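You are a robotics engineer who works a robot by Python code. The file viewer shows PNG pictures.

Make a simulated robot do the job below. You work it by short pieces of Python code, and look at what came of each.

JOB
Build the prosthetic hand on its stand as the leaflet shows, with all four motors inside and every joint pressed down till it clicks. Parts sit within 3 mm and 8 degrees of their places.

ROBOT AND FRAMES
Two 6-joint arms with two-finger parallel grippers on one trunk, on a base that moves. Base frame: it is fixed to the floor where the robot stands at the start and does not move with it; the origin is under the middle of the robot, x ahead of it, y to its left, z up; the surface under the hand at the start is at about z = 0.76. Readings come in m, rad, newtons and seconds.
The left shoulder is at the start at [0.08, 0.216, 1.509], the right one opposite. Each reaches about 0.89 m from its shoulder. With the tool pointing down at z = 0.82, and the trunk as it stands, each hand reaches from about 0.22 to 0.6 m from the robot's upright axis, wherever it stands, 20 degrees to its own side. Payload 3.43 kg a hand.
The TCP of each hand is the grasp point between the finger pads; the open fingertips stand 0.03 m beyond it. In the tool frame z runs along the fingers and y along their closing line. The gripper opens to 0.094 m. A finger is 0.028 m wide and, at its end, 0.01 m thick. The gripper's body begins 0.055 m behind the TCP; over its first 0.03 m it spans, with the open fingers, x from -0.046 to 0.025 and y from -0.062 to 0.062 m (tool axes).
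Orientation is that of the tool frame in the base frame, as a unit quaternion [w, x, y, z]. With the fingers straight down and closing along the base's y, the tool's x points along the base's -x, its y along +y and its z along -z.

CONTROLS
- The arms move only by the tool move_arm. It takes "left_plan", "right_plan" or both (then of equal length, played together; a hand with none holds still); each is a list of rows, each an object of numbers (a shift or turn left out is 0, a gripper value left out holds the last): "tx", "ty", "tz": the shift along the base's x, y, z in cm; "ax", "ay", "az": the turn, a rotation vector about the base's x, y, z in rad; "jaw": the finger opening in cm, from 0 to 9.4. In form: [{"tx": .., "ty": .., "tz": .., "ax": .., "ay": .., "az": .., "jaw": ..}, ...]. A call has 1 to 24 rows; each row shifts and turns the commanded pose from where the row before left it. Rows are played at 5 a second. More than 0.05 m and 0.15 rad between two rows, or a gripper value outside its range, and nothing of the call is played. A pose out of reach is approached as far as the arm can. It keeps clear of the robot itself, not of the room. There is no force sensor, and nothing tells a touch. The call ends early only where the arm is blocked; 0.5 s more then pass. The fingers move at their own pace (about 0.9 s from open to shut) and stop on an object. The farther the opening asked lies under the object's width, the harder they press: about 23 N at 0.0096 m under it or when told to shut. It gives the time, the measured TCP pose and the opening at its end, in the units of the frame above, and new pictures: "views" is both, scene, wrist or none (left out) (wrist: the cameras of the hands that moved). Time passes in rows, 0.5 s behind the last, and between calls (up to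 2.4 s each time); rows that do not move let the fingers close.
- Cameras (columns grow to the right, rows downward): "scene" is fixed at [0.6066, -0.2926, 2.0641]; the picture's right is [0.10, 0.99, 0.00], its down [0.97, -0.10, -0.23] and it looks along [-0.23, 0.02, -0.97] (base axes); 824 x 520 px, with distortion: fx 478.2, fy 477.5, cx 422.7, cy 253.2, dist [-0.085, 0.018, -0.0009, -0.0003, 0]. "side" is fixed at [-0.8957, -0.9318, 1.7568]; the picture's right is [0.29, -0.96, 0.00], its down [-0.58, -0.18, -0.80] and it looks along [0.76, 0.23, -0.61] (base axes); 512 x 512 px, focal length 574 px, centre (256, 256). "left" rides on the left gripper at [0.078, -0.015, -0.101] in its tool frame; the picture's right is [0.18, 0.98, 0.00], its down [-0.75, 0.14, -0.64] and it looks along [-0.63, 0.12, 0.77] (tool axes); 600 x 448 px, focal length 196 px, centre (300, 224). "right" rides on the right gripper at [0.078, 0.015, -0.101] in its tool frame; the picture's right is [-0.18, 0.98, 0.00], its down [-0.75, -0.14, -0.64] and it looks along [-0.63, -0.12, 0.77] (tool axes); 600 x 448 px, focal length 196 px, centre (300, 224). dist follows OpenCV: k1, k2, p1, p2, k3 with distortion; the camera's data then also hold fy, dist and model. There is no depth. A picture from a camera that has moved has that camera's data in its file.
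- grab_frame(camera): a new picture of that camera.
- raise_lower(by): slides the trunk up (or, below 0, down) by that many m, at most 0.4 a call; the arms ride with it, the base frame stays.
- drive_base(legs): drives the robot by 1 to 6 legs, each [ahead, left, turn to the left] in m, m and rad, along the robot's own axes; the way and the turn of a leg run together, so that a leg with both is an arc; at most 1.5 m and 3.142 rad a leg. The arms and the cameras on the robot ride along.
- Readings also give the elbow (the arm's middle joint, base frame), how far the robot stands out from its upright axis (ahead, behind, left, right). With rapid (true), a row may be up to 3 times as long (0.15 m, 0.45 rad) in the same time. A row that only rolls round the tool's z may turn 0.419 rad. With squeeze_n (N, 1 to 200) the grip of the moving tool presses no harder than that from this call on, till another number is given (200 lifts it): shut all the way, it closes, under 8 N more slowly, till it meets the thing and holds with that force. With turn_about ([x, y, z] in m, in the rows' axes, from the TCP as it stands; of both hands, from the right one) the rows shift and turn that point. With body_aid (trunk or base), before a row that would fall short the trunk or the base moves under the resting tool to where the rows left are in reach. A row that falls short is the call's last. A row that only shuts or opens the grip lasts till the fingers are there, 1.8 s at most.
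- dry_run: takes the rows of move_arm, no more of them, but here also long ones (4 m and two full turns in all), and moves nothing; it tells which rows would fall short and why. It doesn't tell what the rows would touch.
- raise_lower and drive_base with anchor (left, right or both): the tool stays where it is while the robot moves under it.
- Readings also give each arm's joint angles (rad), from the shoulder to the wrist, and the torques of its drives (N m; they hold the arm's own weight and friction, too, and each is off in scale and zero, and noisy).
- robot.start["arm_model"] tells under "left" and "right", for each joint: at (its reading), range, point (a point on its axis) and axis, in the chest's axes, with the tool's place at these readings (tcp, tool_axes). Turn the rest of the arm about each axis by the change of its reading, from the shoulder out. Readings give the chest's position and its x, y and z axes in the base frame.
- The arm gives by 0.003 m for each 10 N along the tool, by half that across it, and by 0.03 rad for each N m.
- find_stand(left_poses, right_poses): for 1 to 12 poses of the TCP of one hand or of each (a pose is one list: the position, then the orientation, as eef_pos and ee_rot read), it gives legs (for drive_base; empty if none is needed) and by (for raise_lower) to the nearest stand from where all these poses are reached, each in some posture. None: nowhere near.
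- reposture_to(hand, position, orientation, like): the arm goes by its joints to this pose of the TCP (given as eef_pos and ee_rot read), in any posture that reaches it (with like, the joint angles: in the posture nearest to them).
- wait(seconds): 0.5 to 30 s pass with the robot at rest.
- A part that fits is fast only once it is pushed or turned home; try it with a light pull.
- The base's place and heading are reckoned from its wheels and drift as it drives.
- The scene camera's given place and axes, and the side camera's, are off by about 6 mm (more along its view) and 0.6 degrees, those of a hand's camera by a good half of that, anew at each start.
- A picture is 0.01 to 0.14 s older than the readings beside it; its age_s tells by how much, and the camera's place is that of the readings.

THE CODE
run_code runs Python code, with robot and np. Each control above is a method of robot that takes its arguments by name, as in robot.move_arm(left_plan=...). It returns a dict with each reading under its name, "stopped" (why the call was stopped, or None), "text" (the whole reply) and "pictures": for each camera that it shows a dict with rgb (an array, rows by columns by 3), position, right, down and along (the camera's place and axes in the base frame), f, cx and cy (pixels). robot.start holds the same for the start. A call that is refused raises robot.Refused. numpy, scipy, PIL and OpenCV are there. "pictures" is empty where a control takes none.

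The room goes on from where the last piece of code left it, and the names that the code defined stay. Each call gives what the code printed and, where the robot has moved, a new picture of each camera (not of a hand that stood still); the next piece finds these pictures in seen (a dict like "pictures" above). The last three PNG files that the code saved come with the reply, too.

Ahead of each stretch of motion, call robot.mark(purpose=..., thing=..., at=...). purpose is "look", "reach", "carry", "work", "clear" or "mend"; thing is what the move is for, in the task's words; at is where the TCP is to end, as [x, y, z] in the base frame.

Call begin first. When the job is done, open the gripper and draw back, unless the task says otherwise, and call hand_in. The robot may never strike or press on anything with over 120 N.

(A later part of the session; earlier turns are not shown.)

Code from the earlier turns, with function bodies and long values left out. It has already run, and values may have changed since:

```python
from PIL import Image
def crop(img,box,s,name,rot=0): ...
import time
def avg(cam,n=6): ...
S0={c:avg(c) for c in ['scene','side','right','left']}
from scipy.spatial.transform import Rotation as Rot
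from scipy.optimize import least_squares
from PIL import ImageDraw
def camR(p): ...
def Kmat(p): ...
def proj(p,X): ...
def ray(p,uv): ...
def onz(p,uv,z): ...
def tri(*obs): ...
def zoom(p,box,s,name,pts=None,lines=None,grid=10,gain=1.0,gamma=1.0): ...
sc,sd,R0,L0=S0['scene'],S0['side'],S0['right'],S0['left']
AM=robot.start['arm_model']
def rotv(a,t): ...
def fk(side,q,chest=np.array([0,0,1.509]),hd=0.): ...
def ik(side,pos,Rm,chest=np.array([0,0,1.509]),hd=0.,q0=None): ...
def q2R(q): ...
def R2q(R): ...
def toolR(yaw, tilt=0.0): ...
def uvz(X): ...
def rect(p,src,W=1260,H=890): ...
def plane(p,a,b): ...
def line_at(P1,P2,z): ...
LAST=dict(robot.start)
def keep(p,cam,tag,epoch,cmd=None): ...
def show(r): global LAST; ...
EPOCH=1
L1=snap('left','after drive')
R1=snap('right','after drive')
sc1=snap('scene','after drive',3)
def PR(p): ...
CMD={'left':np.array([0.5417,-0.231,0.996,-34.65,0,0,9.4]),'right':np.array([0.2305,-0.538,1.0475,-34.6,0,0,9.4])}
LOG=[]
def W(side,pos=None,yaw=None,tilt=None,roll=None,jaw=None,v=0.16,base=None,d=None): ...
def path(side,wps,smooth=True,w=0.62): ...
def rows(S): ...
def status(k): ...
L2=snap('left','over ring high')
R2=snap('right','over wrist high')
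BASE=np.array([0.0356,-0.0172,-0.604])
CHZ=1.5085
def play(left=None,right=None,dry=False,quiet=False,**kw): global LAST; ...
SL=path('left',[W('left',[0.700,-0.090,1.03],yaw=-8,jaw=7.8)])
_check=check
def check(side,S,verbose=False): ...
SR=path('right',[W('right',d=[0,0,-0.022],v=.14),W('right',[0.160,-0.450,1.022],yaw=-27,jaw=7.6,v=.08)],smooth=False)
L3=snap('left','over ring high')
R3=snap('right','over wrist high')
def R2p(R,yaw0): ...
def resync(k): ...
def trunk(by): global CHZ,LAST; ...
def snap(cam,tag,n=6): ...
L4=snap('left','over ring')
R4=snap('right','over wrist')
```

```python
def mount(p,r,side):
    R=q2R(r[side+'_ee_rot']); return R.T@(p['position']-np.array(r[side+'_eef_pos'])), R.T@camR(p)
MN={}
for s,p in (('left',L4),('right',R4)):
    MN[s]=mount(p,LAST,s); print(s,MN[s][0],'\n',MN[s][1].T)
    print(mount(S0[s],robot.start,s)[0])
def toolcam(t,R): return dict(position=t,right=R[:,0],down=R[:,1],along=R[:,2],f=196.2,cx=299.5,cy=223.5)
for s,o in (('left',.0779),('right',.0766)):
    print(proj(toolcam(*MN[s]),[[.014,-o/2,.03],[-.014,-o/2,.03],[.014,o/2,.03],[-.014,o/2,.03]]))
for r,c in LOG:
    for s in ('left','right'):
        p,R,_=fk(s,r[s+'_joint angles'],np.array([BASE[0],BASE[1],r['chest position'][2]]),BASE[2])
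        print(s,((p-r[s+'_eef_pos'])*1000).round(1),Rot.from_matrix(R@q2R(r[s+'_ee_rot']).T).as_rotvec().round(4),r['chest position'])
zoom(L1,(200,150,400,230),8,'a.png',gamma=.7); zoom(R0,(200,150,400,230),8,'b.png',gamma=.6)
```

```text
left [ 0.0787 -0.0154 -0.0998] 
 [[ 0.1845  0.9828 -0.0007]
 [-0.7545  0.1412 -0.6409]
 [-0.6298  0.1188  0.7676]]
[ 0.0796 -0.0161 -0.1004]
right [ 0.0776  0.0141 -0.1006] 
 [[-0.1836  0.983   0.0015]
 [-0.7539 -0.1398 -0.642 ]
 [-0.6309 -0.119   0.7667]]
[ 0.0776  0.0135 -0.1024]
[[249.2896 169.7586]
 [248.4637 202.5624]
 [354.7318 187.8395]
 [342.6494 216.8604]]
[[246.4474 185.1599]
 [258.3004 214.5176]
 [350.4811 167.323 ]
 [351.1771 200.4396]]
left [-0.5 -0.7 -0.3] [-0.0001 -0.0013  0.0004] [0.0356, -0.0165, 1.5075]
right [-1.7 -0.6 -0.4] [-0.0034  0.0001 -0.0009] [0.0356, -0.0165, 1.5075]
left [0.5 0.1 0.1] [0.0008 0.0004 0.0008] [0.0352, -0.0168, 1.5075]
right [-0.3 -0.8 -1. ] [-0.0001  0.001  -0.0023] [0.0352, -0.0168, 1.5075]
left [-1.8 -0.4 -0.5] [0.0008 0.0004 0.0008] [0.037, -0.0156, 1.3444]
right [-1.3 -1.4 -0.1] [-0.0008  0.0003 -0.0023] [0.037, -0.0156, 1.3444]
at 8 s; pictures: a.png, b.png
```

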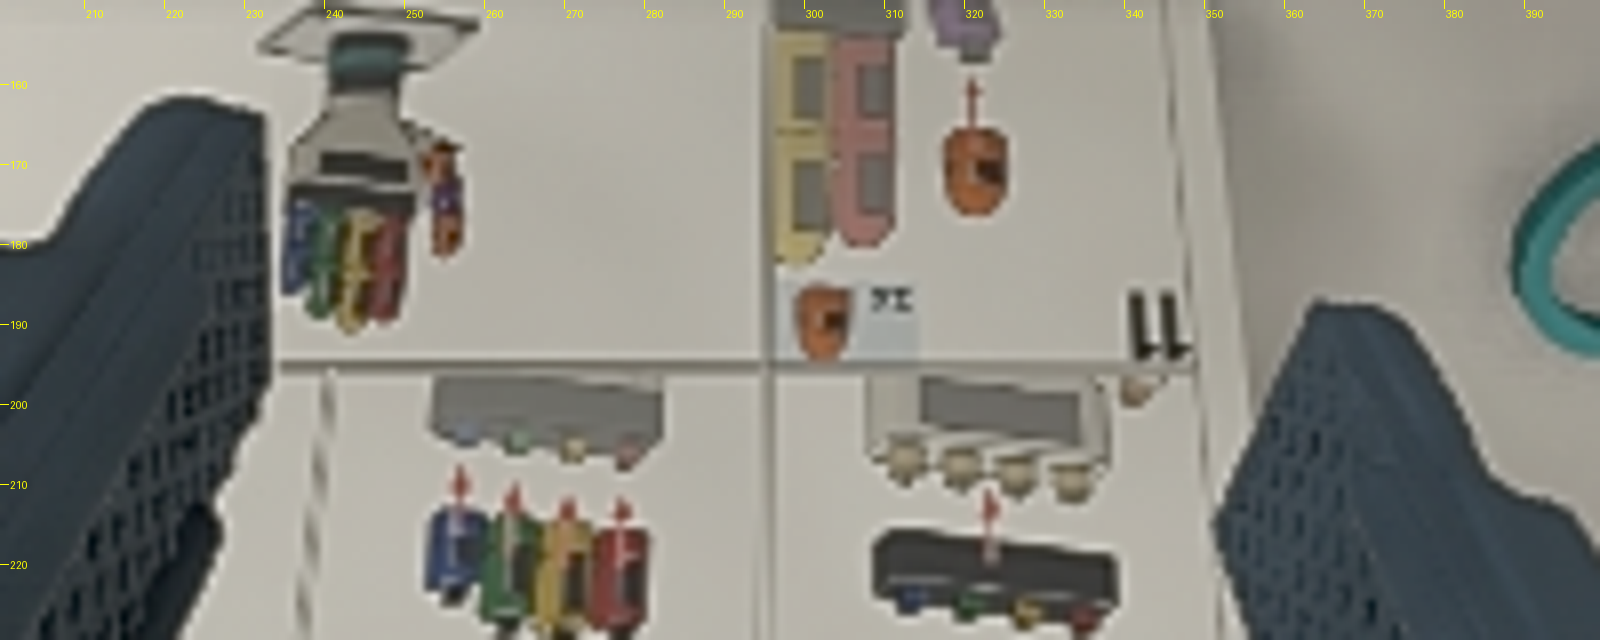

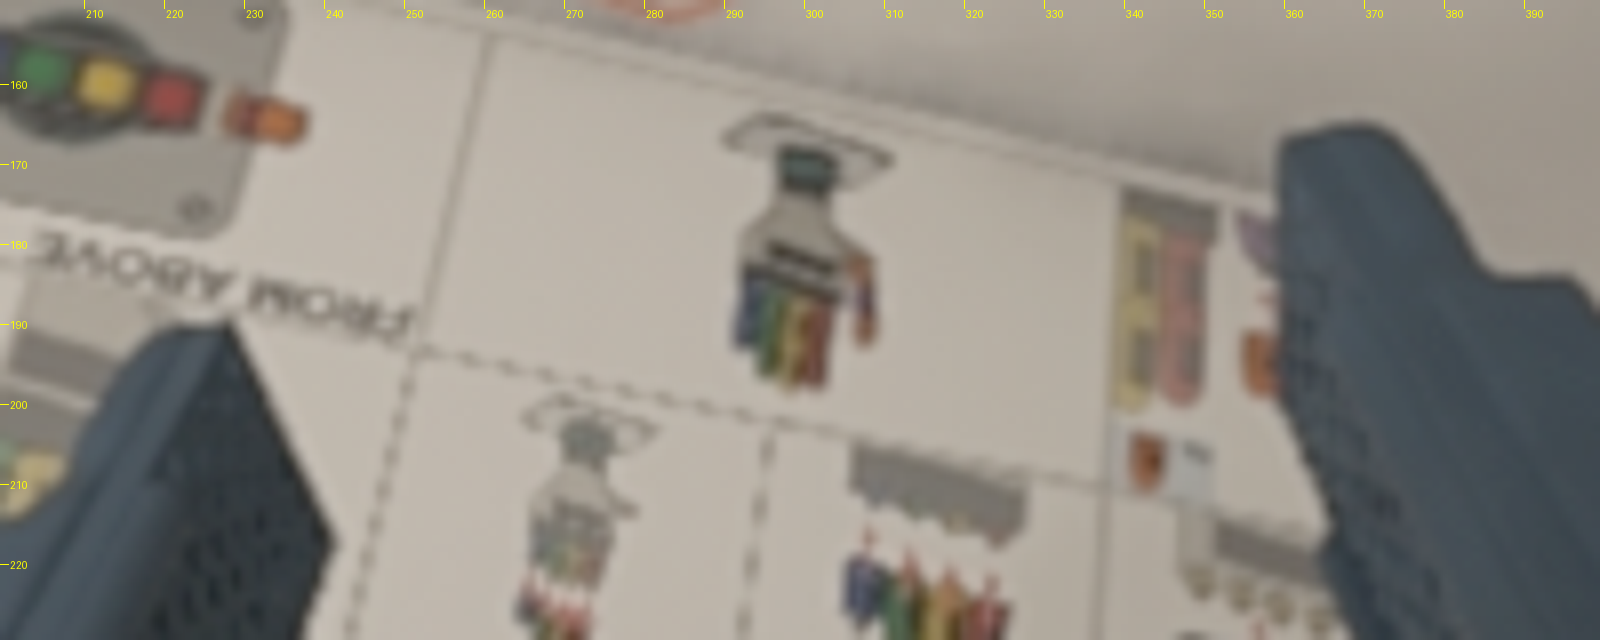

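```python
open('ba.py','w').write('''
import numpy as np, cv2
from scipy.spatial.transform import Rotation as Rot
from scipy.ndimage import map_coordinates, gaussian_filter1d
import scipy.linalg
P={}; PRI={}
def par(n,v,s,reset=False):
    if reset or n not in P: P[n]=float(v)
    PRI[n]=(float(v),float(s))
class Tr:
    def __init__(s): s.used=set()
    def __getitem__(s,k): s.used.add(k); return P[k]
def rv(v):
    return cv2.Rodrigues(np.array(v,float))[0]
def Rz(d):
    a=np.radians(d); c,s=np.cos(a),np.sin(a); return np.array([[c,-s,0],[s,c,0],[0,0,1.]])
K6=('x','y','z','a','b','c')
def par6(n,st,sr,v=(0,0,0,0,0,0),reset=False):
    st=np.broadcast_to(st,3); sr=np.broadcast_to(sr,3)
    for k,a,s in zip(K6,v,list(st)+list(sr)): par(n+'.'+k,a,s,reset)
def get6(G,n):
    v=[G[n+'.'+k] for k in K6]
    return rv(np.radians([v[3],v[4],0]))@Rz(v[5]),np.array(v[:3])
def val6(n): return np.array([P[n+'.'+k] for k in K6])
def mul(A,B): return A[0]@B[0],A[0]@B[1]+A[1]
def inv(A): return A[0].T,-A[0].T@A[1]
MOUNT={}
def toolpose(G,v):
    E=get6(G,'ep%d'%v['epoch']); R,t=v['tool0']; dR,dt=get6(G,'v%d'%v['id'])
    return mul(E,(dR@R,t+dt))
def handeye(G,c):
    dR,dt=get6(G,'he'+c); R,t=MOUNT[c]; return dR@R,t+dt
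def campose(G,v):
    c=v['cam']
    if c in MOUNT: return mul(toolpose(G,v),handeye(G,c))
    dR,dt=get6(G,'he'+c); R,t=v['cam0']; return dR@R,t+dt
def pj(v,C,X):
    Xc=(X-C[1])@C[0]; z=np.maximum(Xc[:,2],1e-3); x=Xc[:,0]/z; y=Xc[:,1]/z
    if v.get('dist') is not None:
        k1,k2,p1,p2,k3=v['dist']; r2=x*x+y*y; q=1+k1*r2+k2*r2**2
        x,y=x*q+2*p1*x*y+p2*(r2+2*x*x), y*q+p1*(r2+2*y*y)+2*p2*x*y
    return np.stack([v['f']*x+v['cx']-.5,v.get('fy',v['f'])*y+v['cy']-.5],1)
# shapes: name -> f(G) -> list of lofts (L,N,3); INST: name -> (shape, posefn(G,v))
SHAPE={}; INST={}; OPT={}
def circ(r,z,x=0,y=0,n=32):
    t=np.arange(n)*2*np.pi/n; return np.c_[x+r*np.cos(t),y+r*np.sin(t),np.full(n,z)]
def rrect(a,b,r,z,x=0,y=0,n=5):
    o=[]
    for k,(sx,sy) in enumerate(((1,1),(-1,1),(-1,-1),(1,-1))):
        t=(k+np.linspace(0,1,n))*np.pi/2
        o.append(np.c_[x+sx*(a-r)+r*np.cos(t),y+sy*(b-r)+r*np.sin(t),np.full(n,z)])
    return np.concatenate(o)
def trap(d,w,n,z,x=0,y=0):
    return np.array([[x+d/2,y-n/2,z],[x+d/2,y+n/2,z],[x-d/2,y+w/2,z],[x-d/2,y-w/2,z]])
def box(x0,x1,y0,y1,z): return np.array([[x1,y0,z],[x1,y1,z],[x0,y1,z],[x0,y0,z]],float)
def verts(G,inst,v):
    sh,pf=INST[inst]; R,t=pf(G,v)
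    return [np.array(l)@R.T+t for l in SHAPE[sh](G)]
def flat(ls): return np.concatenate([l.reshape(-1,3) for l in ls])
def tris(l,cap=(1,1)):
    L,N,_=l.shape; a=l[:-1]; b=np.roll(a,-1,1); d=l[1:]; c=np.roll(d,-1,1)
    T=[np.stack([a,b,c],2).reshape(-1,3,3),np.stack([a,c,d],2).reshape(-1,3,3)]
    for k,r in zip(cap,(l[0],l[-1])):
        if k: T.append(np.stack([r,np.roll(r,-1,0),np.tile(r.mean(0),(N,1))],1))
    return np.concatenate(T)
def occluded(C,X,T,eps=.6):
    if len(X)==0 or len(T)==0: return np.zeros(len(X),bool)
    D=X-C; Ln=np.linalg.norm(D,axis=1); D=D/Ln[:,None]
    e1=T[:,1]-T[:,0]; e2=T[:,2]-T[:,0]; s=C-T[:,0]; q=np.cross(s,e1); n=np.cross(e2,e1); m=np.cross(e2,s)
    det=D@n.T; det=np.where(abs(det)<1e-9,1e-9,det)
    u=(D@m.T)/det; w=(D@q.T)/det; t=np.sum(e2*q,1)[None]/det
    return ((u>=0)&(w>=0)&(u+w<=1)&(t>1)&(t<Ln[:,None]-eps)).any(1)
def gripper_tris(v):
    if v['cam'] not in MOUNT: return np.zeros((0,3,3))
    o=v['open']/2; ls=[]
    for s in (-1,1):
        f=lambda a,b,z,w=15.5:box(-w,w,min(s*a,s*b),max(s*a,s*b),z)
        ls.append(np.array([f(o-1.,o+32,-56),f(o-1.,o+22,-5),f(o-1.,o+21,13),f(o-1.,o+13,15),f(o-1.,o+12,31.5)]))
    ls.append(np.array([box(-46,27,-75,75,-90),box(-46,27,-75,75,-53)]))
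    R,t=toolpose(P,v); return np.concatenate([tris(l@R.T+t) for l in ls])
def edges(inst,v,C):
    ls=verts(P,inst,v); out=[]; off=0; opt=OPT.get(INST[inst][0],{})
    for k,l in enumerate(ls):
        L,N,_=l.shape; o=opt.get(k,{})
        if o.get('skip'): off+=L*N; continue
        nx=np.roll(l,-1,1); mid=(l+nx)/2
        if L>1:
            fn=np.cross(nx[1:]-l[:-1],l[1:]-nx[:-1]); fn/=np.linalg.norm(fn,axis=2,keepdims=True)+1e-12
        def capn(r): 
            n=np.cross(r-r.mean(0),np.roll(r,-1,0)-r.mean(0)).sum(0); return np.tile(n/np.linalg.norm(n),(N,1))
        F=np.concatenate([[-capn(l[0])],fn,[capn(l[-1])]]) if L>1 else np.array([capn(l[0])]*2)
        for a in range(L):
            if a in o.get('no',()): continue
            d=C-mid[a]; f1=np.sum(F[a]*d,1)>0; f2=np.sum(F[a+1]*d,1)>0
            cr=(np.sum(F[a]*F[a+1],1)<np.cos(np.radians(25)))|(L==1)
            if a in o.get('sil',()) or o.get('smooth'): cr=cr&False
            for i in np.where((f1!=f2)|(cr&(f1|f2)))[0]: out.append((off+a*N+i,off+a*N+(i+1)%N))
        for a in range(L-1):
            if a in o.get('nov',()): continue
            d=C-(l[a]+l[a+1])/2; n1=fn[a]; n2=np.roll(fn[a],1,0); f1=np.sum(n1*d,1)>0; f2=np.sum(n2*d,1)>0
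            cr=np.sum(n1*n2,1)<np.cos(np.radians(40))
            for i in np.where((f1!=f2)|(cr&(f1|f2)))[0]: out.append((off+a*N+i,off+(a+1)*N+i))
        off+=L*N
    return np.array(out,int).reshape(-1,2),flat(ls)
def scene_tris(v,ex=None):
    T=[gripper_tris(v)]
    for i in list(v['see'])+list(v.get('occ',[])):
        opt=OPT.get(INST[i][0],{})
        for k,l in enumerate(verts(P,i,v)):
            if len(l)>1 and not opt.get(k,{}).get('clear'): T.append(tris(l,opt.get(k,{}).get('cap',(1,1))))
    return np.concatenate(T)
def samples(v,inst,T,step=1.5):
    C=campose(P,v); E,X=edges(inst,v,C[1])
    if len(E)==0: return None
    uv=pj(v,C,X); ln=np.linalg.norm(uv[E[:,0]]-uv[E[:,1]],axis=1); zc=(X-C[1])@C[0][:,2]
    g=(zc[E[:,0]]>20)&(zc[E[:,1]]>20)&(ln>1e-3)&(ln<600); E=E[g]; ln=ln[g]
    if len(E)==0: return None
    n=np.maximum(1,np.round(ln/np.maximum(step,ln/14))).astype(int); e=np.repeat(np.arange(len(E)),n); t=np.concatenate([(np.arange(k)+.5)/k for k in n])
    i,j=E[e,0],E[e,1]; Y=X[i]*(1-t[:,None])+X[j]*t[:,None]; p=pj(v,C,Y); d=(uv[j]-uv[i])/ln[e,None]
    w=np.minimum(1,(ln/n)[e]/step)
    H,Wd=v['rgb'].shape[:2]; ok=(p[:,0]>2)&(p[:,0]<Wd-3)&(p[:,1]>2)&(p[:,1]<H-3)
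    for m in v.get('mask',[]): ok&=~((p[:,0]>m[0])&(p[:,0]<m[2])&(p[:,1]>m[1])&(p[:,1]<m[3]))
    ok[ok]=~occluded(C[1],Y[ok],T)
    if ok.sum()==0: return None
    return dict(i=i[ok],j=j[ok],t=t[ok],p=p[ok],d=d[ok],n=np.c_[-d[ok,1],d[ok,0]],w=w[ok])
def measure(v,r=2.5,only=None,gmin=2.5):
    T=scene_tris(v); img=v['rgb'].astype(float); v.setdefault('obs',{})
    for k in list(v['obs']):
        if k not in v['see']: del v['obs'][k]
    for inst in v['see']:
        if only and inst not in only: continue
        s=samples(v,inst,T)
        if s is None: v['obs'].pop(inst,None); continue
        o=np.arange(-r-1,r+1.01,.25)
        Q=s['p'][:,None,None]+o[None,:,None,None]*s['n'][:,None,None]+np.array([-.7,0,.7])[None,None,:,None]*s['d'][:,None,None]
        pr=np.stack([map_coordinates(img[...,c],[Q[...,1],Q[...,0]],order=1,mode='nearest').mean(2) for c in range(3)],2)
        g=np.linalg.norm(gaussian_filter1d(pr,1.6,axis=1,order=1,mode='nearest'),axis=2)*4/np.sqrt(3)
        pk=np.zeros_like(g,bool); pk[:,1:-1]=(g[:,1:-1]>=g[:,:-2])&(g[:,1:-1]>g[:,2:]); pk&=abs(o)<=r
        scv=np.where(pk,g*np.exp(-.5*(o/(r*.7))**2),0); k=np.clip(scv.argmax(1),1,len(o)-2); a=np.arange(len(k))
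        y0,y1,y2=g[a,k-1],g[a,k],g[a,k+1]; dd=np.clip(.5*(y0-y2)/(y0-2*y1+y2-1e-9),-1,1)
        ok=(scv[a,k]>0)&(y1>gmin)
        s['m']=s['p']+(o[k]+dd*.25)[:,None]*s['n']; s['w']=s['w']*np.clip(y1/15,0,1)*ok; s['g']=y1
        v['obs'][inst]=s
SIG=.7
def edge_res(G,v,inst):
    s=v['obs'][inst]; X=flat(verts(G,inst,v)); Y=X[s['i']]*(1-s['t'][:,None])+X[s['j']]*s['t'][:,None]
    return np.sum((pj(v,campose(G,v),Y)-s['m'])*s['n'],1)
PT={}
def pt_res(G,v):
    X=np.array([PT[n](G,v) for n in v['pts']]); return (pj(v,campose(G,v),X)-np.array([m[:2] for m in v['pts'].values()])).ravel()
EXTRA={}
COV={}
def solve(views,free=None,it=4,cs=.6):
    B=[]
    for v in views:
        for inst in v.get('obs',{}): B.append((lambda G,v=v,inst=inst:edge_res(G,v,inst),v['obs'][inst]['w']/SIG**2*v.get('wt',1),cs))
        if v.get('pts'): B.append((lambda G,v=v:pt_res(G,v),np.repeat([1/(m[2] if len(m)>2 else .4)**2 for m in v['pts'].values()],2),3.))
    for f in EXTRA.values(): B.append((f,1.,1e9))
    dep=[]
    for f,w,c in B:
        G=Tr(); f(G); dep.append([k for k in sorted(G.used) if PRI[k][1]>0 and (free is None or free(k))])
    names=sorted(set(sum(dep,[]))); ix={k:i for i,k in enumerate(names)}
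    for _ in range(it):
        H=np.diag([1/PRI[k][1]**2 for k in names]); g=np.array([(P[k]-PRI[k][0])/PRI[k][1]**2 for k in names]); JJ=[]
        for (f,w,c),d in zip(B,dep):
            if not d: continue
            r=f(P); J=np.zeros((len(r),len(d)))
            for a,k in enumerate(d):
                o=P[k]; P[k]=o+.01; J[:,a]=(f(P)-r)/.01; P[k]=o
            JJ.append((r,J,w,c,[ix[k] for k in d]))
        dx=np.zeros(len(names))
        for inner in range(4):
            H2=H.copy(); g2=g.copy()
            for r,J,w,c,ii in JJ:
                ww=w/(1+((r+J@dx[ii])/c)**2); H2[np.ix_(ii,ii)]+=J.T@(J*ww[:,None]); g2[ii]+=J.T@(ww*r)
            dx=-np.linalg.solve(H2,g2)
        for k,a in zip(names,dx): P[k]+=a
        if abs(dx).max()<.02: break
    Ci=np.linalg.inv(H2); COV.clear(); COV.update(names=names,ix=ix,C=Ci)
def sd(k): return np.sqrt(COV['C'][COV['ix'][k],COV['ix'][k]]) if k in COV['ix'] else 0.
def fsd(f):
    G=Tr(); y=np.atleast_1d(f(G)); d=[k for k in G.used if k in COV['ix']]; J=np.zeros((len(y),len(d)))
    for a,k in enumerate(d):
        o=P[k]; P[k]=o+.01; J[:,a]=(np.atleast_1d(f(P))-y)/.01; P[k]=o
    ii=[COV['ix'][k] for k in d]; return y,np.sqrt(np.diag(J@COV['C'][np.ix_(ii,ii)]@J.T))
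def rep(*pre):
    for p in pre: print(p,' '.join('%s=%.2f(%.2f)'%(k[len(p):],P[k],sd(k)) for k in P if k.startswith(p) and PRI[k][1]>0))
def fit(views,rs=(3,2,1.5),free=None,it=2,only=None):
    for r in rs:
        for v in views: measure(v,r,only)
        solve(views,free,it,cs=max(.5,r/3))
def resid(views):
    for v in views:
        o=[]
        for i,s in v.get('obs',{}).items():
            r=edge_res(P,v,i); o.append('%s %.2f/%d'%(i,np.sum(abs(r)*s['w'])/(s['w'].sum()+1e-9),s['w'].sum()))
        if v.get('pts'): o.append('pts %.2f'%abs(pt_res(P,v)).max())
        print(v['id'],v['cam'],v['tag'],val6('v%d'%v['id']).round(2) if v['cam'] in MOUNT else '',' '.join(o))
''')
import ba, importlib
from ba import P as PP, par, par6, get6, val6, mul, inv, SHAPE, INST, OPT, PT, circ, rrect, trap, box, measure, solve, fit, rep, resid, toolpose, campose, pj, fsd, Rz
ba.MOUNT['left']=(MN['left'][1],np.array([78.,-15,-101])); ba.MOUNT['right']=(MN['right'][1],np.array([78.,15,-101]))
for c in ('left','right'): par6('he'+c,3.5,.4)
for c in ('scene','side'): par6('he'+c,8,.7)
par6('ep1',0,0); par6('ep0',(6,6,0),(0,0,.7))
def addview(v,q=None,chz=None,opening=None,base=None):
    v.setdefault('see',[]); v.setdefault('pts',{})
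    c=v['cam']
    if c in ba.MOUNT:
        b=BASE if base is None else base
        if q is None: q=v['read'][c+'_joint angles']; opening=v['read'][c+'_opening']
        p,R,_=fk(c,q,np.array([b[0],b[1],CHZ if chz is None else chz]),b[2])
        v['tool0']=(R,p*1000); v['open']=opening*1000; par6('v%d'%v['id'],.6,.12)
    else: v['cam0']=(camR(v),v['position']*1000)
    return v
sc,sd,R0,L0=S0['scene'],S0['side'],S0['right'],S0['left']
st=robot.start
addview(sc1); addview(sd)
for v,c in ((L0,'left'),(R0,'right')): addview(v,AM[c]['at'],1.5085,st[c+'_opening'],[0,0,0])
for v,c in ((L1,'left'),(R1,'right')): addview(v,AM[c]['at'],1.5085,st[c+'_opening'])
for v,c,k in ((L2,'left',0),(R2,'right',0),(L3,'left',1),(R3,'right',1)): addview(v,LOG[k][0][c+'_joint angles'],1.5085,LOG[k][0][c+'_opening'])
addview(L4); addview(R4)
def over(v,box_=None,s=None,name=None,gamma=.7,insts=None,meas=False,pad=14):
    C=campose(PP,v); T=ba.scene_tris(v); pts=[]; 
    for i in (insts or v['see']):
        q=ba.samples(v,i,T,step=1.0)
        if q is not None: pts.append(q['p'])
    pts=np.concatenate(pts) if pts else np.zeros((0,2))
    if box_ is None: box_=np.r_[pts.min(0)-pad,pts.max(0)+pad]
    box_=[int(round(a)) for a in box_]
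    if s is None: s=min(1100/(box_[2]-box_[0]),800/(box_[3]-box_[1]))
    im=zoom(v,box_,s,None,gamma=gamma,grid=10 if s>4 else 20,pts=[m[:2] for m in v['pts'].values()]); d=ImageDraw.Draw(im)
    for u,w in pts:
        X,Y=(u-box_[0]+.5)*s,(w-box_[1]+.5)*s; d.ellipse([X-1,Y-1,X+1,Y+1],fill=(255,0,255))
    for n in v['pts']:
        u,w=pj(v,C,np.array([PT[n](PP,v)]))[0]; X,Y=(u-box_[0]+.5)*s,(w-box_[1]+.5)*s; d.ellipse([X-2,Y-2,X+2,Y+2],fill=(255,0,0))
    if name: im.save(name)
    return im
def sheet(ims,name,cols=2,h=None):
    w=max(i.width for i in ims); hh=max(i.height for i in ims); n=(len(ims)+cols-1)//cols
    S=Image.new('RGB',(w*cols,hh*n))
    for k,i in enumerate(ims): S.paste(i,((k%cols)*w,(k//cols)*hh))
    S.save(name)
sheet([zoom(R1,(455,0,600,110),5.5,None,gamma=.7),zoom(R2,(430,45,575,155),5.5,None,gamma=.7),zoom(R3,(415,90,560,200),5.5,None,gamma=.7),zoom(R4,(470,140,600,250),5.5,None,gamma=.7)],'a.png')
sheet([zoom(L1,(170,0,370,70),8,None,gamma=.9),zoom(L1,(400,0,600,70),8,None,gamma=.9),zoom(L2,(400,0,600,70),8,None,gamma=.9)],'b.png',1)
sheet([zoom(sc1,(395,250,475,320),9,None),zoom(L2,(225,0,315,30),9,None),zoom(L3,(385,0,475,45),9,None)],'c.png',2)
```

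```text
at 8 s; pictures: a.png, b.png, c.png
```

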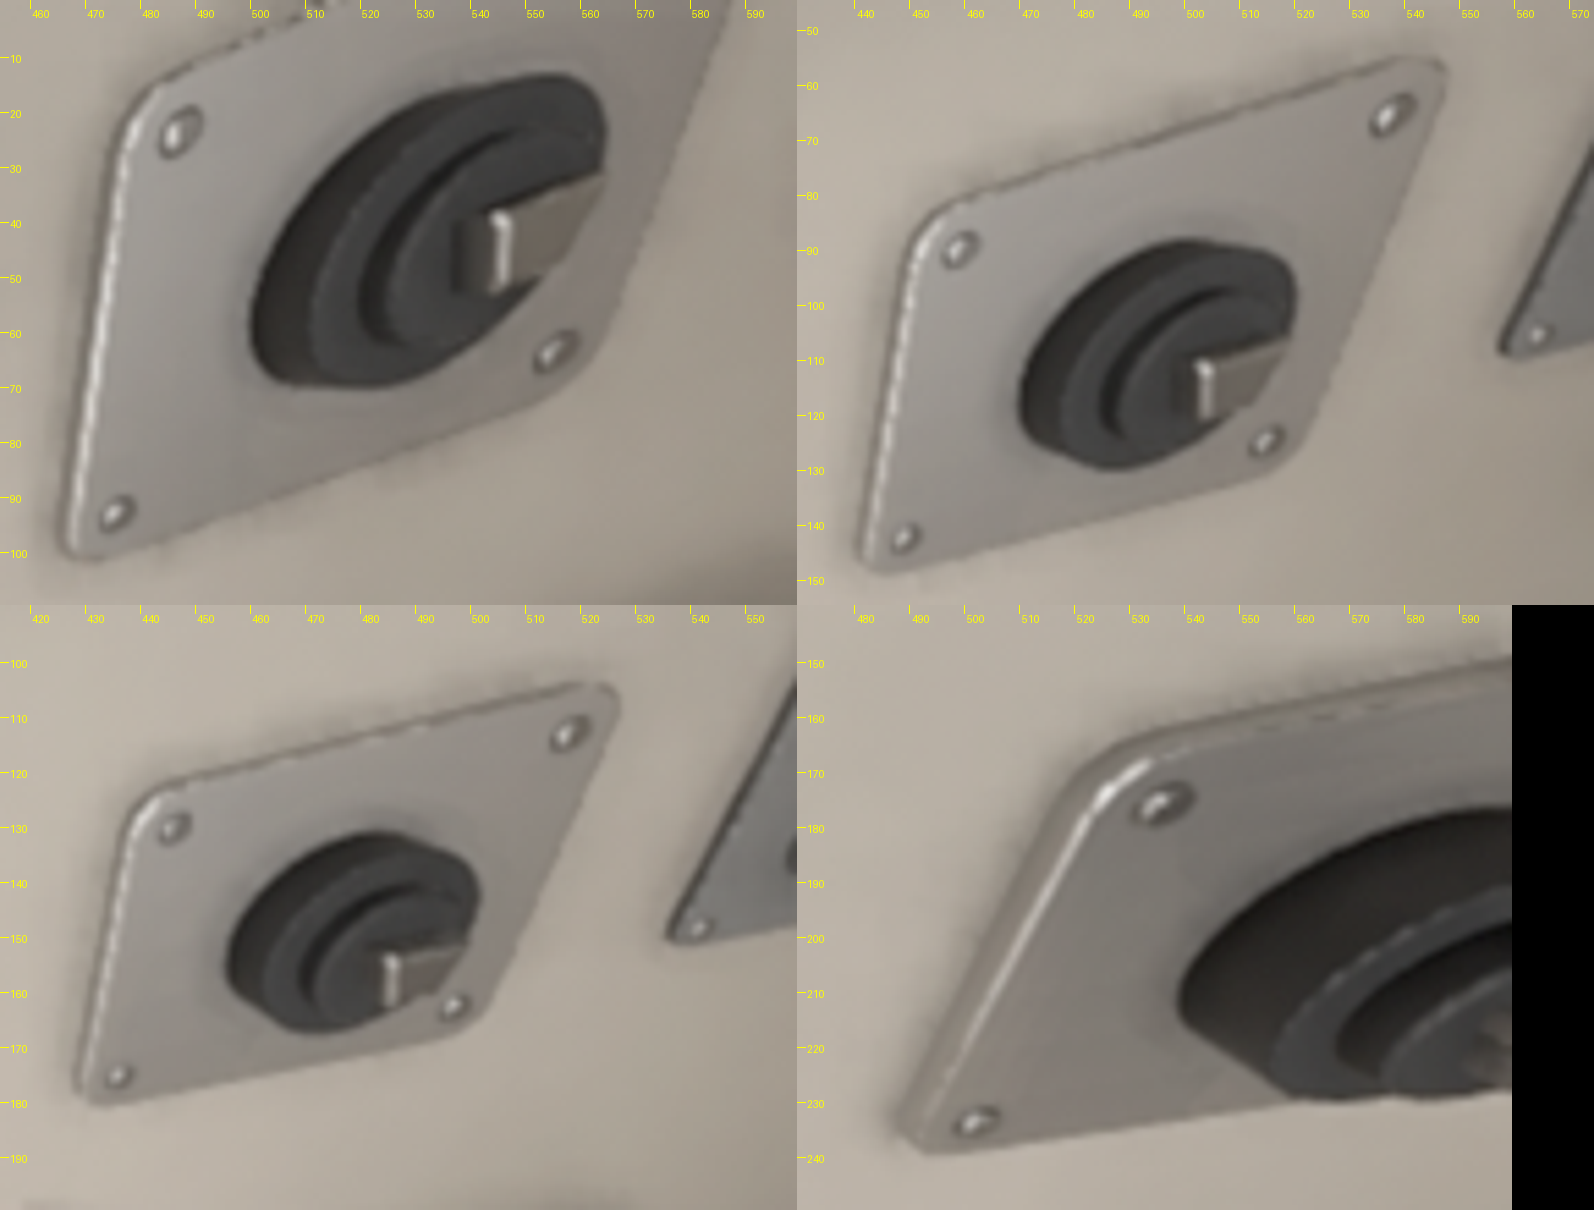

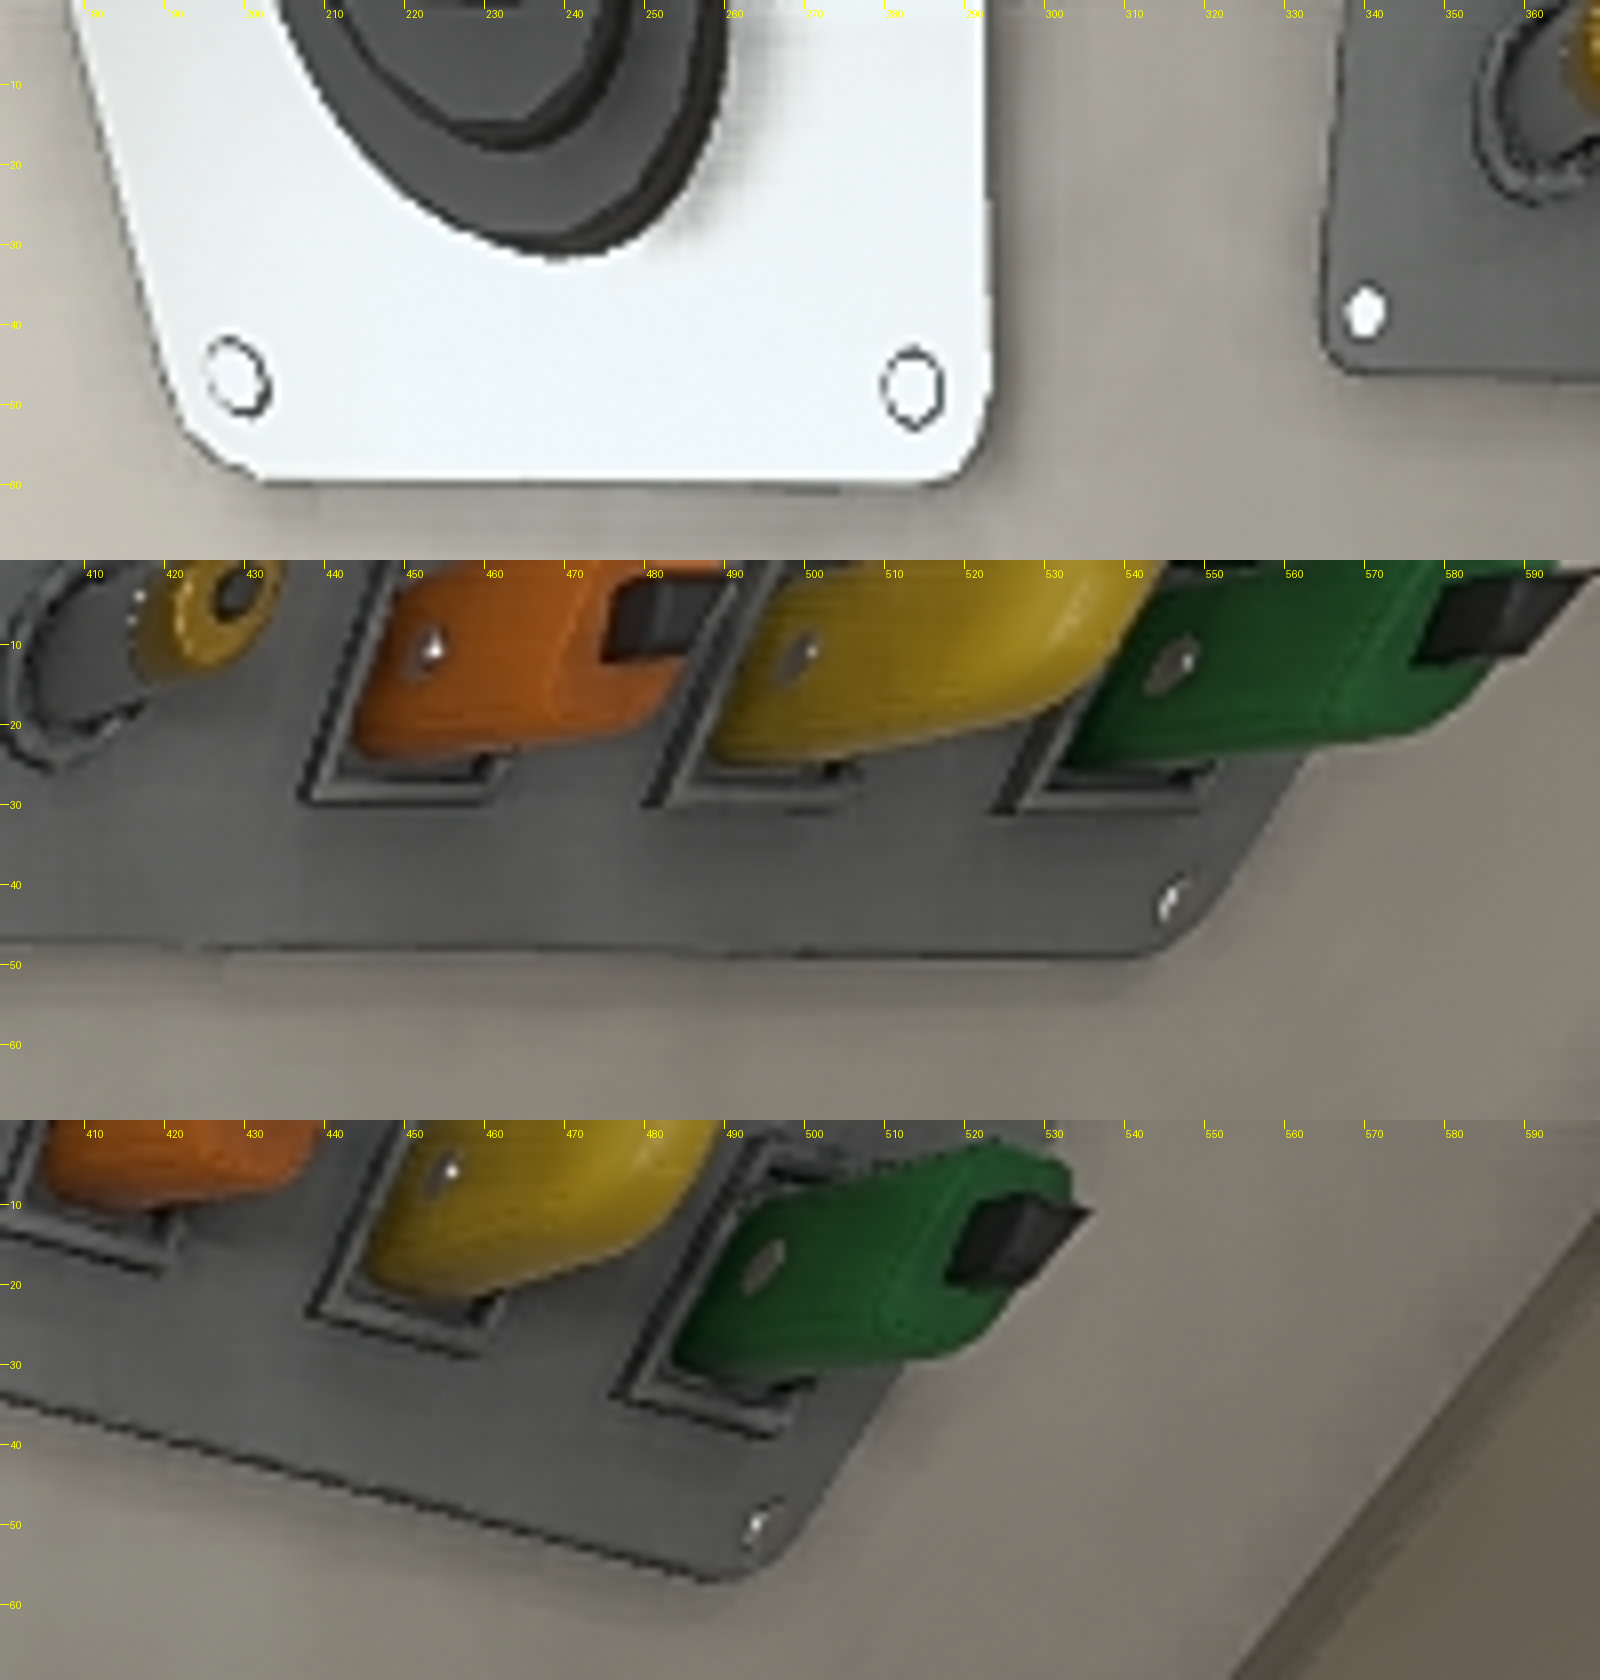

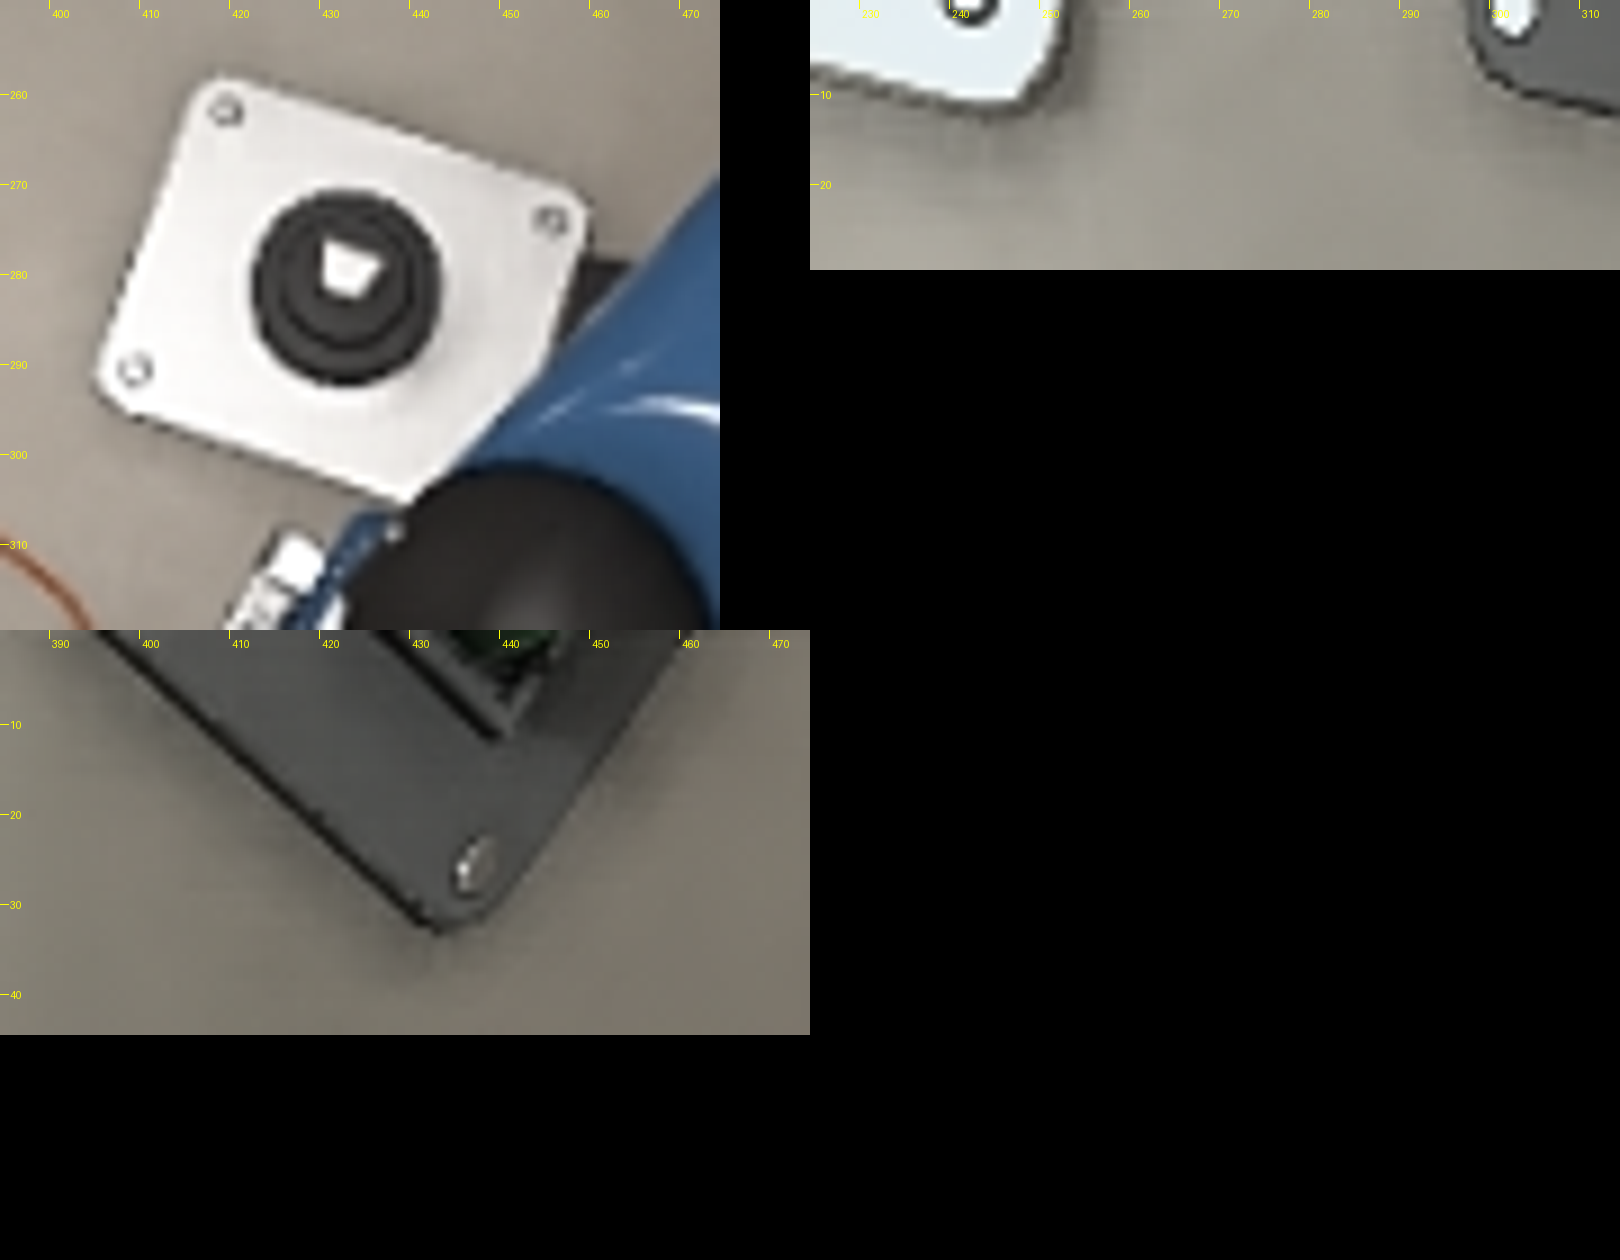

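```python
par('tab.z',762,5)
def ontable(n,x,y,c,sc_=30,dz=None):
    par(n+'.x',x,15); par(n+'.y',y,15); par(n+'.c',c,sc_)
    return lambda G,v=None:(Rz(G[n+'.c']),np.array([G[n+'.x'],G[n+'.y'],G['tab.z']+(0 if dz is None else G[dz])]))
def dims(n,**kw):
    for k,a in kw.items():
        a=a if isinstance(a,tuple) else (a,3); par(n+'.'+k,a[0],a[1],True)
standP=ontable('standP',390,-250,-24.5); trayP=ontable('trayP',450,0,-24.5)
dims('st',sx=42,sy=52,hp=(6,1.5),r1=29,h1=30,r2=20,h2=40,pd=17,pw=22,pn=13,h3=50,hs=(1,.5))
def trs(T,p): return T[0]@np.array(p,float)+T[1]
for n,(a,b) in dict(nl=(-1,1),nr=(-1,-1),fl=(1,1),fr=(1,-1)).items():
    PT['s'+n]=lambda G,v,a=a,b=b:trs(standP(G),[a*G['st.sx'],b*G['st.sy'],G['st.hp']+G['st.hs']])
    PT['t'+n]=lambda G,v,a=a,b=b:trs(trayP(G),[a*G['tr.sx'],b*G['tr.sy'],G['tr.hp']+.5])
dims('tr',sx=(80,10),sy=(128,10),hp=(4,1.5))
dims('fg',w=(14,.7),z=(30,.3),g=(0,1.5))
for n,(a,b) in dict(fa=(1,-1),fb=(-1,-1),fc=(1,1),fd=(-1,1)).items():
    PT[n]=lambda G,v,a=a,b=b:trs(toolpose(G,v),[a*G['fg.w'],b*(v['open']/2+G['fg.g']),G['fg.z']])
def freept(n,X):
    for k,a in zip('xyz',X): par('p_'+n+'.'+k,a,20)
    PT[n]=lambda G,v:np.array([G['p_'+n+'.'+k] for k in 'xyz'])
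freept('h0',[787,-19,843]); freept('h3',[852,2,843]); freept('barR',[48,-1085,790]); freept('barB',[27,-1022,790])
for n,X in dict(mA=[407,-95,817],mB=[461,-119,817],mC=[482,-72,817],mD=[494,96,817]).items(): freept(n,X)
sc1['pts']=dict(snl=(455.6,273.9),snr=(419.5,261.8),sfr=(409.4,290.6),sfl=(445.7,303.1),tfr=(471.3,308),tfl=(560.8,339),tnl=(576.9,281.7),tnr=(489.1,251.9),h0=(541.7,426.3),h3=(553.5,452.3),barR=(131.8,193.2),barB=(153.5,184.1),mA=(490.9,279.3),mB=(484,300.7),mC=(503,307.2),mD=(566.4,305))
sd['pts']=dict(snl=(143,226.9),snr=(165.9,240.6),sfr=(187,228.1),h0=(150.8,140.5),h3=(153.5,132.3),barR=(449.8,367.2),barB=(419.8,367.8),mA=(120,204),mB=(135.3,196.4),mC=(124.9,190.7),mD=(80.2,181.1))
R0['pts']=dict(snl=(384.3,34.2),snr=(312.2,6.5),sfr=(296.7,83.6),sfl=(358.2,102.7),tfr=(397.5,107.7),tfl=(517,146),mA=(465,47.5),mB=(433,100.7),mC=(463,111),mD=(585.5,94,1),fa=(228.1,189.5),fb=(241.4,217.6),fc=(359.3,166.6))
L0['pts']=dict(tfr=(93.3,20.3),tfl=(278.3,148.8),tnl=(349.8,37.8),mB=(82.5,5.2),mC=(142,46.3),mD=(295,95.3))
L1['pts']=dict(sfr=(199.2,46.6),sfl=(283.6,48),tfr=(340.1,38.5),tfl=(546.4,41.7),h0=(472.8,223.2),h3=(481.5,243.5),mC=(429,3.8),fa=(232.7,163.8),fb=(233.4,197.4),fc=(364.2,186.8),fd=(351.2,214.7))
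L2['pts']=dict(tfl=(494.8,49.8)); L3['pts']=dict(tfl=(437,25.8))
L4['pts']=dict(fa=(244.3,165.5),fb=(244.2,199),fc=(353,185.3),fd=(341.7,213.5))
R1['pts']=dict(snr=(487.3,23.5),sfr=(475.7,92.7),sfl=(555.6,63.4))
R2['pts']=dict(snr=(459,89.6),sfr=(449.2,142),sfl=(514.9,124.5),snl=(537.7,65.5),tfr=(564.4,105.2))
R3['pts']=dict(snr=(446.2,130.1),sfr=(436.1,175.2),sfl=(497.2,162.3),snl=(517.9,113),tfr=(541.7,148.2))
R4['pts']=dict(snr=(536,175.6),sfr=(502.2,233.3),fa=(239.3,187.3),fb=(251.5,215.6),fc=(346.6,169),)
ALL=[sc1,sd,R0,L0,L1,L2,L3,L4,R1,R2,R3,R4]
solve(ALL,it=6); resid(ALL); rep('heleft','heright','hescene','heside','ep0','tab','standP','trayP','st.','tr.','fg','p_')
```

```text
6 scene after drive  pts 0.28
1 side start  pts 0.20
2 right start [-0.09 -0.15  0.07 -0.01  0.03 -0.02] pts 1.97
3 left start [ 0.09  0.14  0.02 -0.02  0.03  0.06] pts 0.58
4 left after drive [-0.18  0.15 -0.28  0.   -0.02  0.  ] pts 0.45
7 left over ring high [ 0.08 -0.07 -0.04 -0.02 -0.01 -0.01] pts 0.03
9 left over ring high [ 0.04 -0.11 -0.06 -0.03 -0.01  0.  ] pts 0.06
11 left over ring [ 0. -0.  0. -0.  0.  0.] pts 0.64
5 right after drive [-0.12  0.09 -0.03  0.    0.04  0.02] pts 0.15
8 right over wrist high [ 0.05 -0.11  0.01 -0.03 -0.   -0.02] pts 0.24
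10 right over wrist high [-0.04 -0.17  0.04 -0.   -0.01 -0.02] pts 0.32
12 right over wrist [ 0.14  0.19  0.35  0.05 -0.06  0.01] pts 0.36
heleft .x=-1.09(0.97) .y=1.92(0.44) .z=0.85(1.35) .a=-0.04(0.13) .b=-0.21(0.22) .c=-0.09(0.11)
heright .x=-1.01(0.90) .y=2.60(0.44) .z=2.10(1.35) .a=-0.24(0.12) .b=-0.01(0.16) .c=-0.01(0.10)
hescene .x=0.71(6.15) .y=-2.69(5.18) .z=-1.22(3.19) .a=0.17(0.23) .b=-0.06(0.28) .c=0.46(0.14)
heside .x=0.06(5.30) .y=0.45(5.50) .z=-2.59(5.56) .a=-0.11(0.24) .b=-0.00(0.22) .c=0.30(0.14)
ep0 .x=0.12(0.89) .y=-0.36(1.37) .c=0.39(0.14)
tab .z=760.21(1.93)
standP .x=392.79(1.00) .y=-242.26(0.71) .c=-24.53(0.14)
trayP .x=451.25(1.17) .y=6.35(0.86) .c=-24.55(0.14)
st. sx=42.34(0.15) sy=52.63(0.16) hp=5.89(1.11) r1=29.00(0.00) h1=30.00(0.00) r2=20.00(0.00) h2=40.00(0.00) pd=17.00(0.00) pw=22.00(0.00) pn=13.00(0.00) h3=50.00(0.00) hs=0.99(0.49)
tr. sx=82.99(0.35) sy=128.34(0.35) hp=3.95(1.12)
fg .w=13.62(0.17) .z=29.96(0.30) .g=1.06(0.45)
p_ h0.x=789.73(1.86) h0.y=-12.92(1.27) h0.z=837.24(2.18) h3.x=854.24(2.03) h3.y=8.00(1.39) h3.z=836.99(2.27) barR.x=56.00(2.88) barR.y=-1086.74(2.88) barR.z=787.67(3.79) barB.x=34.44(2.73) barB.y=-1023.06(2.70) barB.z=787.09(3.62) mA.x=407.50(1.09) mA.y=-89.55(1.11) mA.z=813.24(2.14) mB.x=462.07(1.05) mB.y=-114.54(0.80) mB.z=812.86(1.73) mC.x=483.61(1.05) mC.y=-67.08(0.76) mC.z=813.18(1.73) mD.x=494.92(1.25) mD.y=101.96(1.00) mD.z=811.94(2.13)
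at 8 s; pictures: none, as the robot has not moved
```

```python
R0['pts'].pop('mD')
SHAPE['stand']=lambda G:[[circ(G['st.r1'],G['st.hp']),circ(G['st.r1'],G['st.h1']-1),circ(G['st.r1']-1,G['st.h1'])],[circ(G['st.r2'],G['st.h1']),circ(G['st.r2'],G['st.h2']-1),circ(G['st.r2']-1,G['st.h2'])],[trap(G['st.pd'],G['st.pw'],G['st.pn'],G['st.h2'],G['st.px']),trap(G['st.pd'],G['st.pw'],G['st.pn'],G['st.h3'],G['st.px'])]]
OPT['stand']={0:dict(sil=(2,)),1:dict(sil=(2,))}
dims('st',px=(0,1),pw=21,pn=12)
INST['stand']=('stand',standP)
SHAPE['ring']=lambda G:[[circ(G['rg.ri'],0),circ(G['rg.ro'],0),circ(G['rg.ro'],G['rg.h']),circ(G['rg.ri'],G['rg.h']),circ(G['rg.ri'],0)]]
OPT['ring']={0:dict(cap=(0,0),no=(0,))}
dims('rg',ri=20.5,ro=28.5,h=10)
INST['ring0']=('ring',ontable('ring0',706,-89,0,0))
SHAPE['wrist']=lambda G:[[circ(G['wr.r'],0),circ(G['wr.r'],G['wr.h']-G['wr.ch']),circ(G['wr.r']-G['wr.ch'],G['wr.h'])],[trap(G['st.pd'],G['st.pw'],G['st.pn'],G['wr.h'],G['st.px']),trap(G['st.pd'],G['st.pw'],G['st.pn'],G['wr.h3'],G['st.px'])]]
dims('wr',r=25.5,h=26,ch=(2,1),h3=36)
INST['wrist0']=('wrist',ontable('wrist0',153,-441,-30))
def gray(v,uv,z):
    C=campose(PP,v); d=dict(v,position=C[1],right=C[0][:,0],down=C[0][:,1],along=C[0][:,2],cx=v['cx']-.5,cy=v['cy']-.5); return onz(d,uv,z)
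def gtri(*obs):
    o=[]
    for v,uv in obs:
        C=campose(PP,v); o.append((dict(v,position=C[1],right=C[0][:,0],down=C[0][:,1],along=C[0][:,2],cx=v['cx']-.5,cy=v['cy']-.5),uv))
    return tri(*o)
print(gtri((L4,(298.5,163)),(L1,(405.3,180.3)),(sc1,(502.3,394.2))),gtri((R4,(296,154.5)),(sc1,(352.3,202.4)),(sd,(196.7,282.2))),gtri((R0,(342.7,60)),(R1,(552,43))))
X=gray(L4,(298.5,163),770); PP['ring0.x'],PP['ring0.y']=X[:2]
X=gray(R4,(296,154.5),796); PP['wrist0.x'],PP['wrist0.y']=X[:2]
for v,s in ((sc1,'stand ring0 wrist0'),(sd,'stand ring0 wrist0'),(R0,'stand'),(L1,'stand ring0'),(L2,'ring0'),(L3,'ring0'),(L4,'ring0'),(R1,'stand wrist0'),(R2,'stand wrist0'),(R3,'stand wrist0 ring0'),(R4,'stand wrist0')): v['see']=s.split()
t0=time.time(); fit(ALL,rs=(4,3,2,1.5,1.2)); print(time.time()-t0)
resid(ALL); rep('heleft','heright','tab','standP','st.','rg','wr','ring0','fg')
sheet([over(v,insts=[i],s=s,pad=6) for v,i,s in ((R1,'stand',5.5),(R0,'stand',6),(L4,'ring0',6),(R4,'wrist0',5.5),(L1,'ring0',8),(R1,'wrist0',7))],'a.png',3)
```

```text
(array([707.3105, -88.7822, 765.4358]), [1.48, 0.49, 0.27]) (array([ 151.8232, -444.9902,  795.402 ]), [1.18, 0.26, 0.2]) (array([ 392.7362, -242.5741,  809.8542]), [0.44, 0.61])
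4.894925355911255
6 scene after drive  stand 0.38/110 ring0 0.32/92 wrist0 0.24/70 pts 0.31
1 side start  stand 0.26/78 ring0 0.25/55 wrist0 0.31/83 pts 0.28
2 right start [-0.09 -0.07  0.07 -0.04  0.03 -0.  ] stand 0.28/224 pts 0.39
3 left start [ 0.09  0.06 -0.03 -0.    0.02  0.04] pts 0.59
4 left after drive [ 0.07  0.28 -0.71 -0.01 -0.02  0.06] stand 0.28/133 ring0 0.20/149 pts 0.54
7 left over ring high [-0.17  0.12 -0.45 -0.03  0.05 -0.03] ring0 0.20/133 pts 0.28
9 left over ring high [ 0.17 -0.13  0.11 -0.01 -0.01  0.04] ring0 0.32/164 pts 0.14
11 left over ring [ 0.31 -0.26  0.41 -0.02 -0.04  0.  ] ring0 0.23/231 pts 0.72
5 right after drive [-0.37  0.68 -0.05 -0.01  0.09 -0.09] stand 0.26/246 wrist0 0.29/167 pts 0.43
8 right over wrist high [ 0.03 -0.03 -0.05 -0.04  0.03 -0.  ] stand 0.27/186 wrist0 0.22/123 pts 0.54
10 right over wrist high [ 0.08 -0.48  0.01 -0.01 -0.03  0.03] stand 0.28/164 wrist0 0.35/150 ring0 0.23/110 pts 0.52
12 right over wrist [-0.17 -0.16  0.74  0.09 -0.12  0.03] stand 0.18/153 wrist0 0.23/255 pts 0.31
heleft .x=-1.26(0.82) .y=1.89(0.37) .z=0.54(1.26) .a=-0.01(0.11) .b=-0.10(0.14) .c=-0.16(0.09)
heright .x=-0.74(0.79) .y=2.81(0.34) .z=1.70(1.27) .a=-0.18(0.08) .b=-0.01(0.11) .c=-0.01(0.08)
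tab .z=760.32(1.52)
standP .x=392.56(0.75) .y=-242.42(0.47) .c=-24.48(0.12)
st. sx=42.38(0.13) sy=52.49(0.14) hp=8.20(0.46) r1=28.67(0.06) h1=29.35(0.44) r2=19.98(0.07) h2=38.92(0.45) pd=13.92(0.15) pw=21.11(0.29) pn=11.76(0.36) h3=50.24(0.47) hs=-0.83(0.20) px=0.06(0.10)
rg .ri=20.43(0.09) .ro=28.23(0.10) .h=7.63(0.23)
wr .r=25.73(0.10) .h=22.17(0.54) .ch=-0.07(0.08) .h3=39.03(0.62) ist0.x=152.94(0.67) ist0.y=-445.33(0.65) ist0.c=-31.40(0.64)
ring0 .x=707.52(1.02) .y=-88.85(0.51)
fg .w=13.65(0.16) .z=29.97(0.30) .g=1.16(0.42)
at 8 s; pictures: a.png
```

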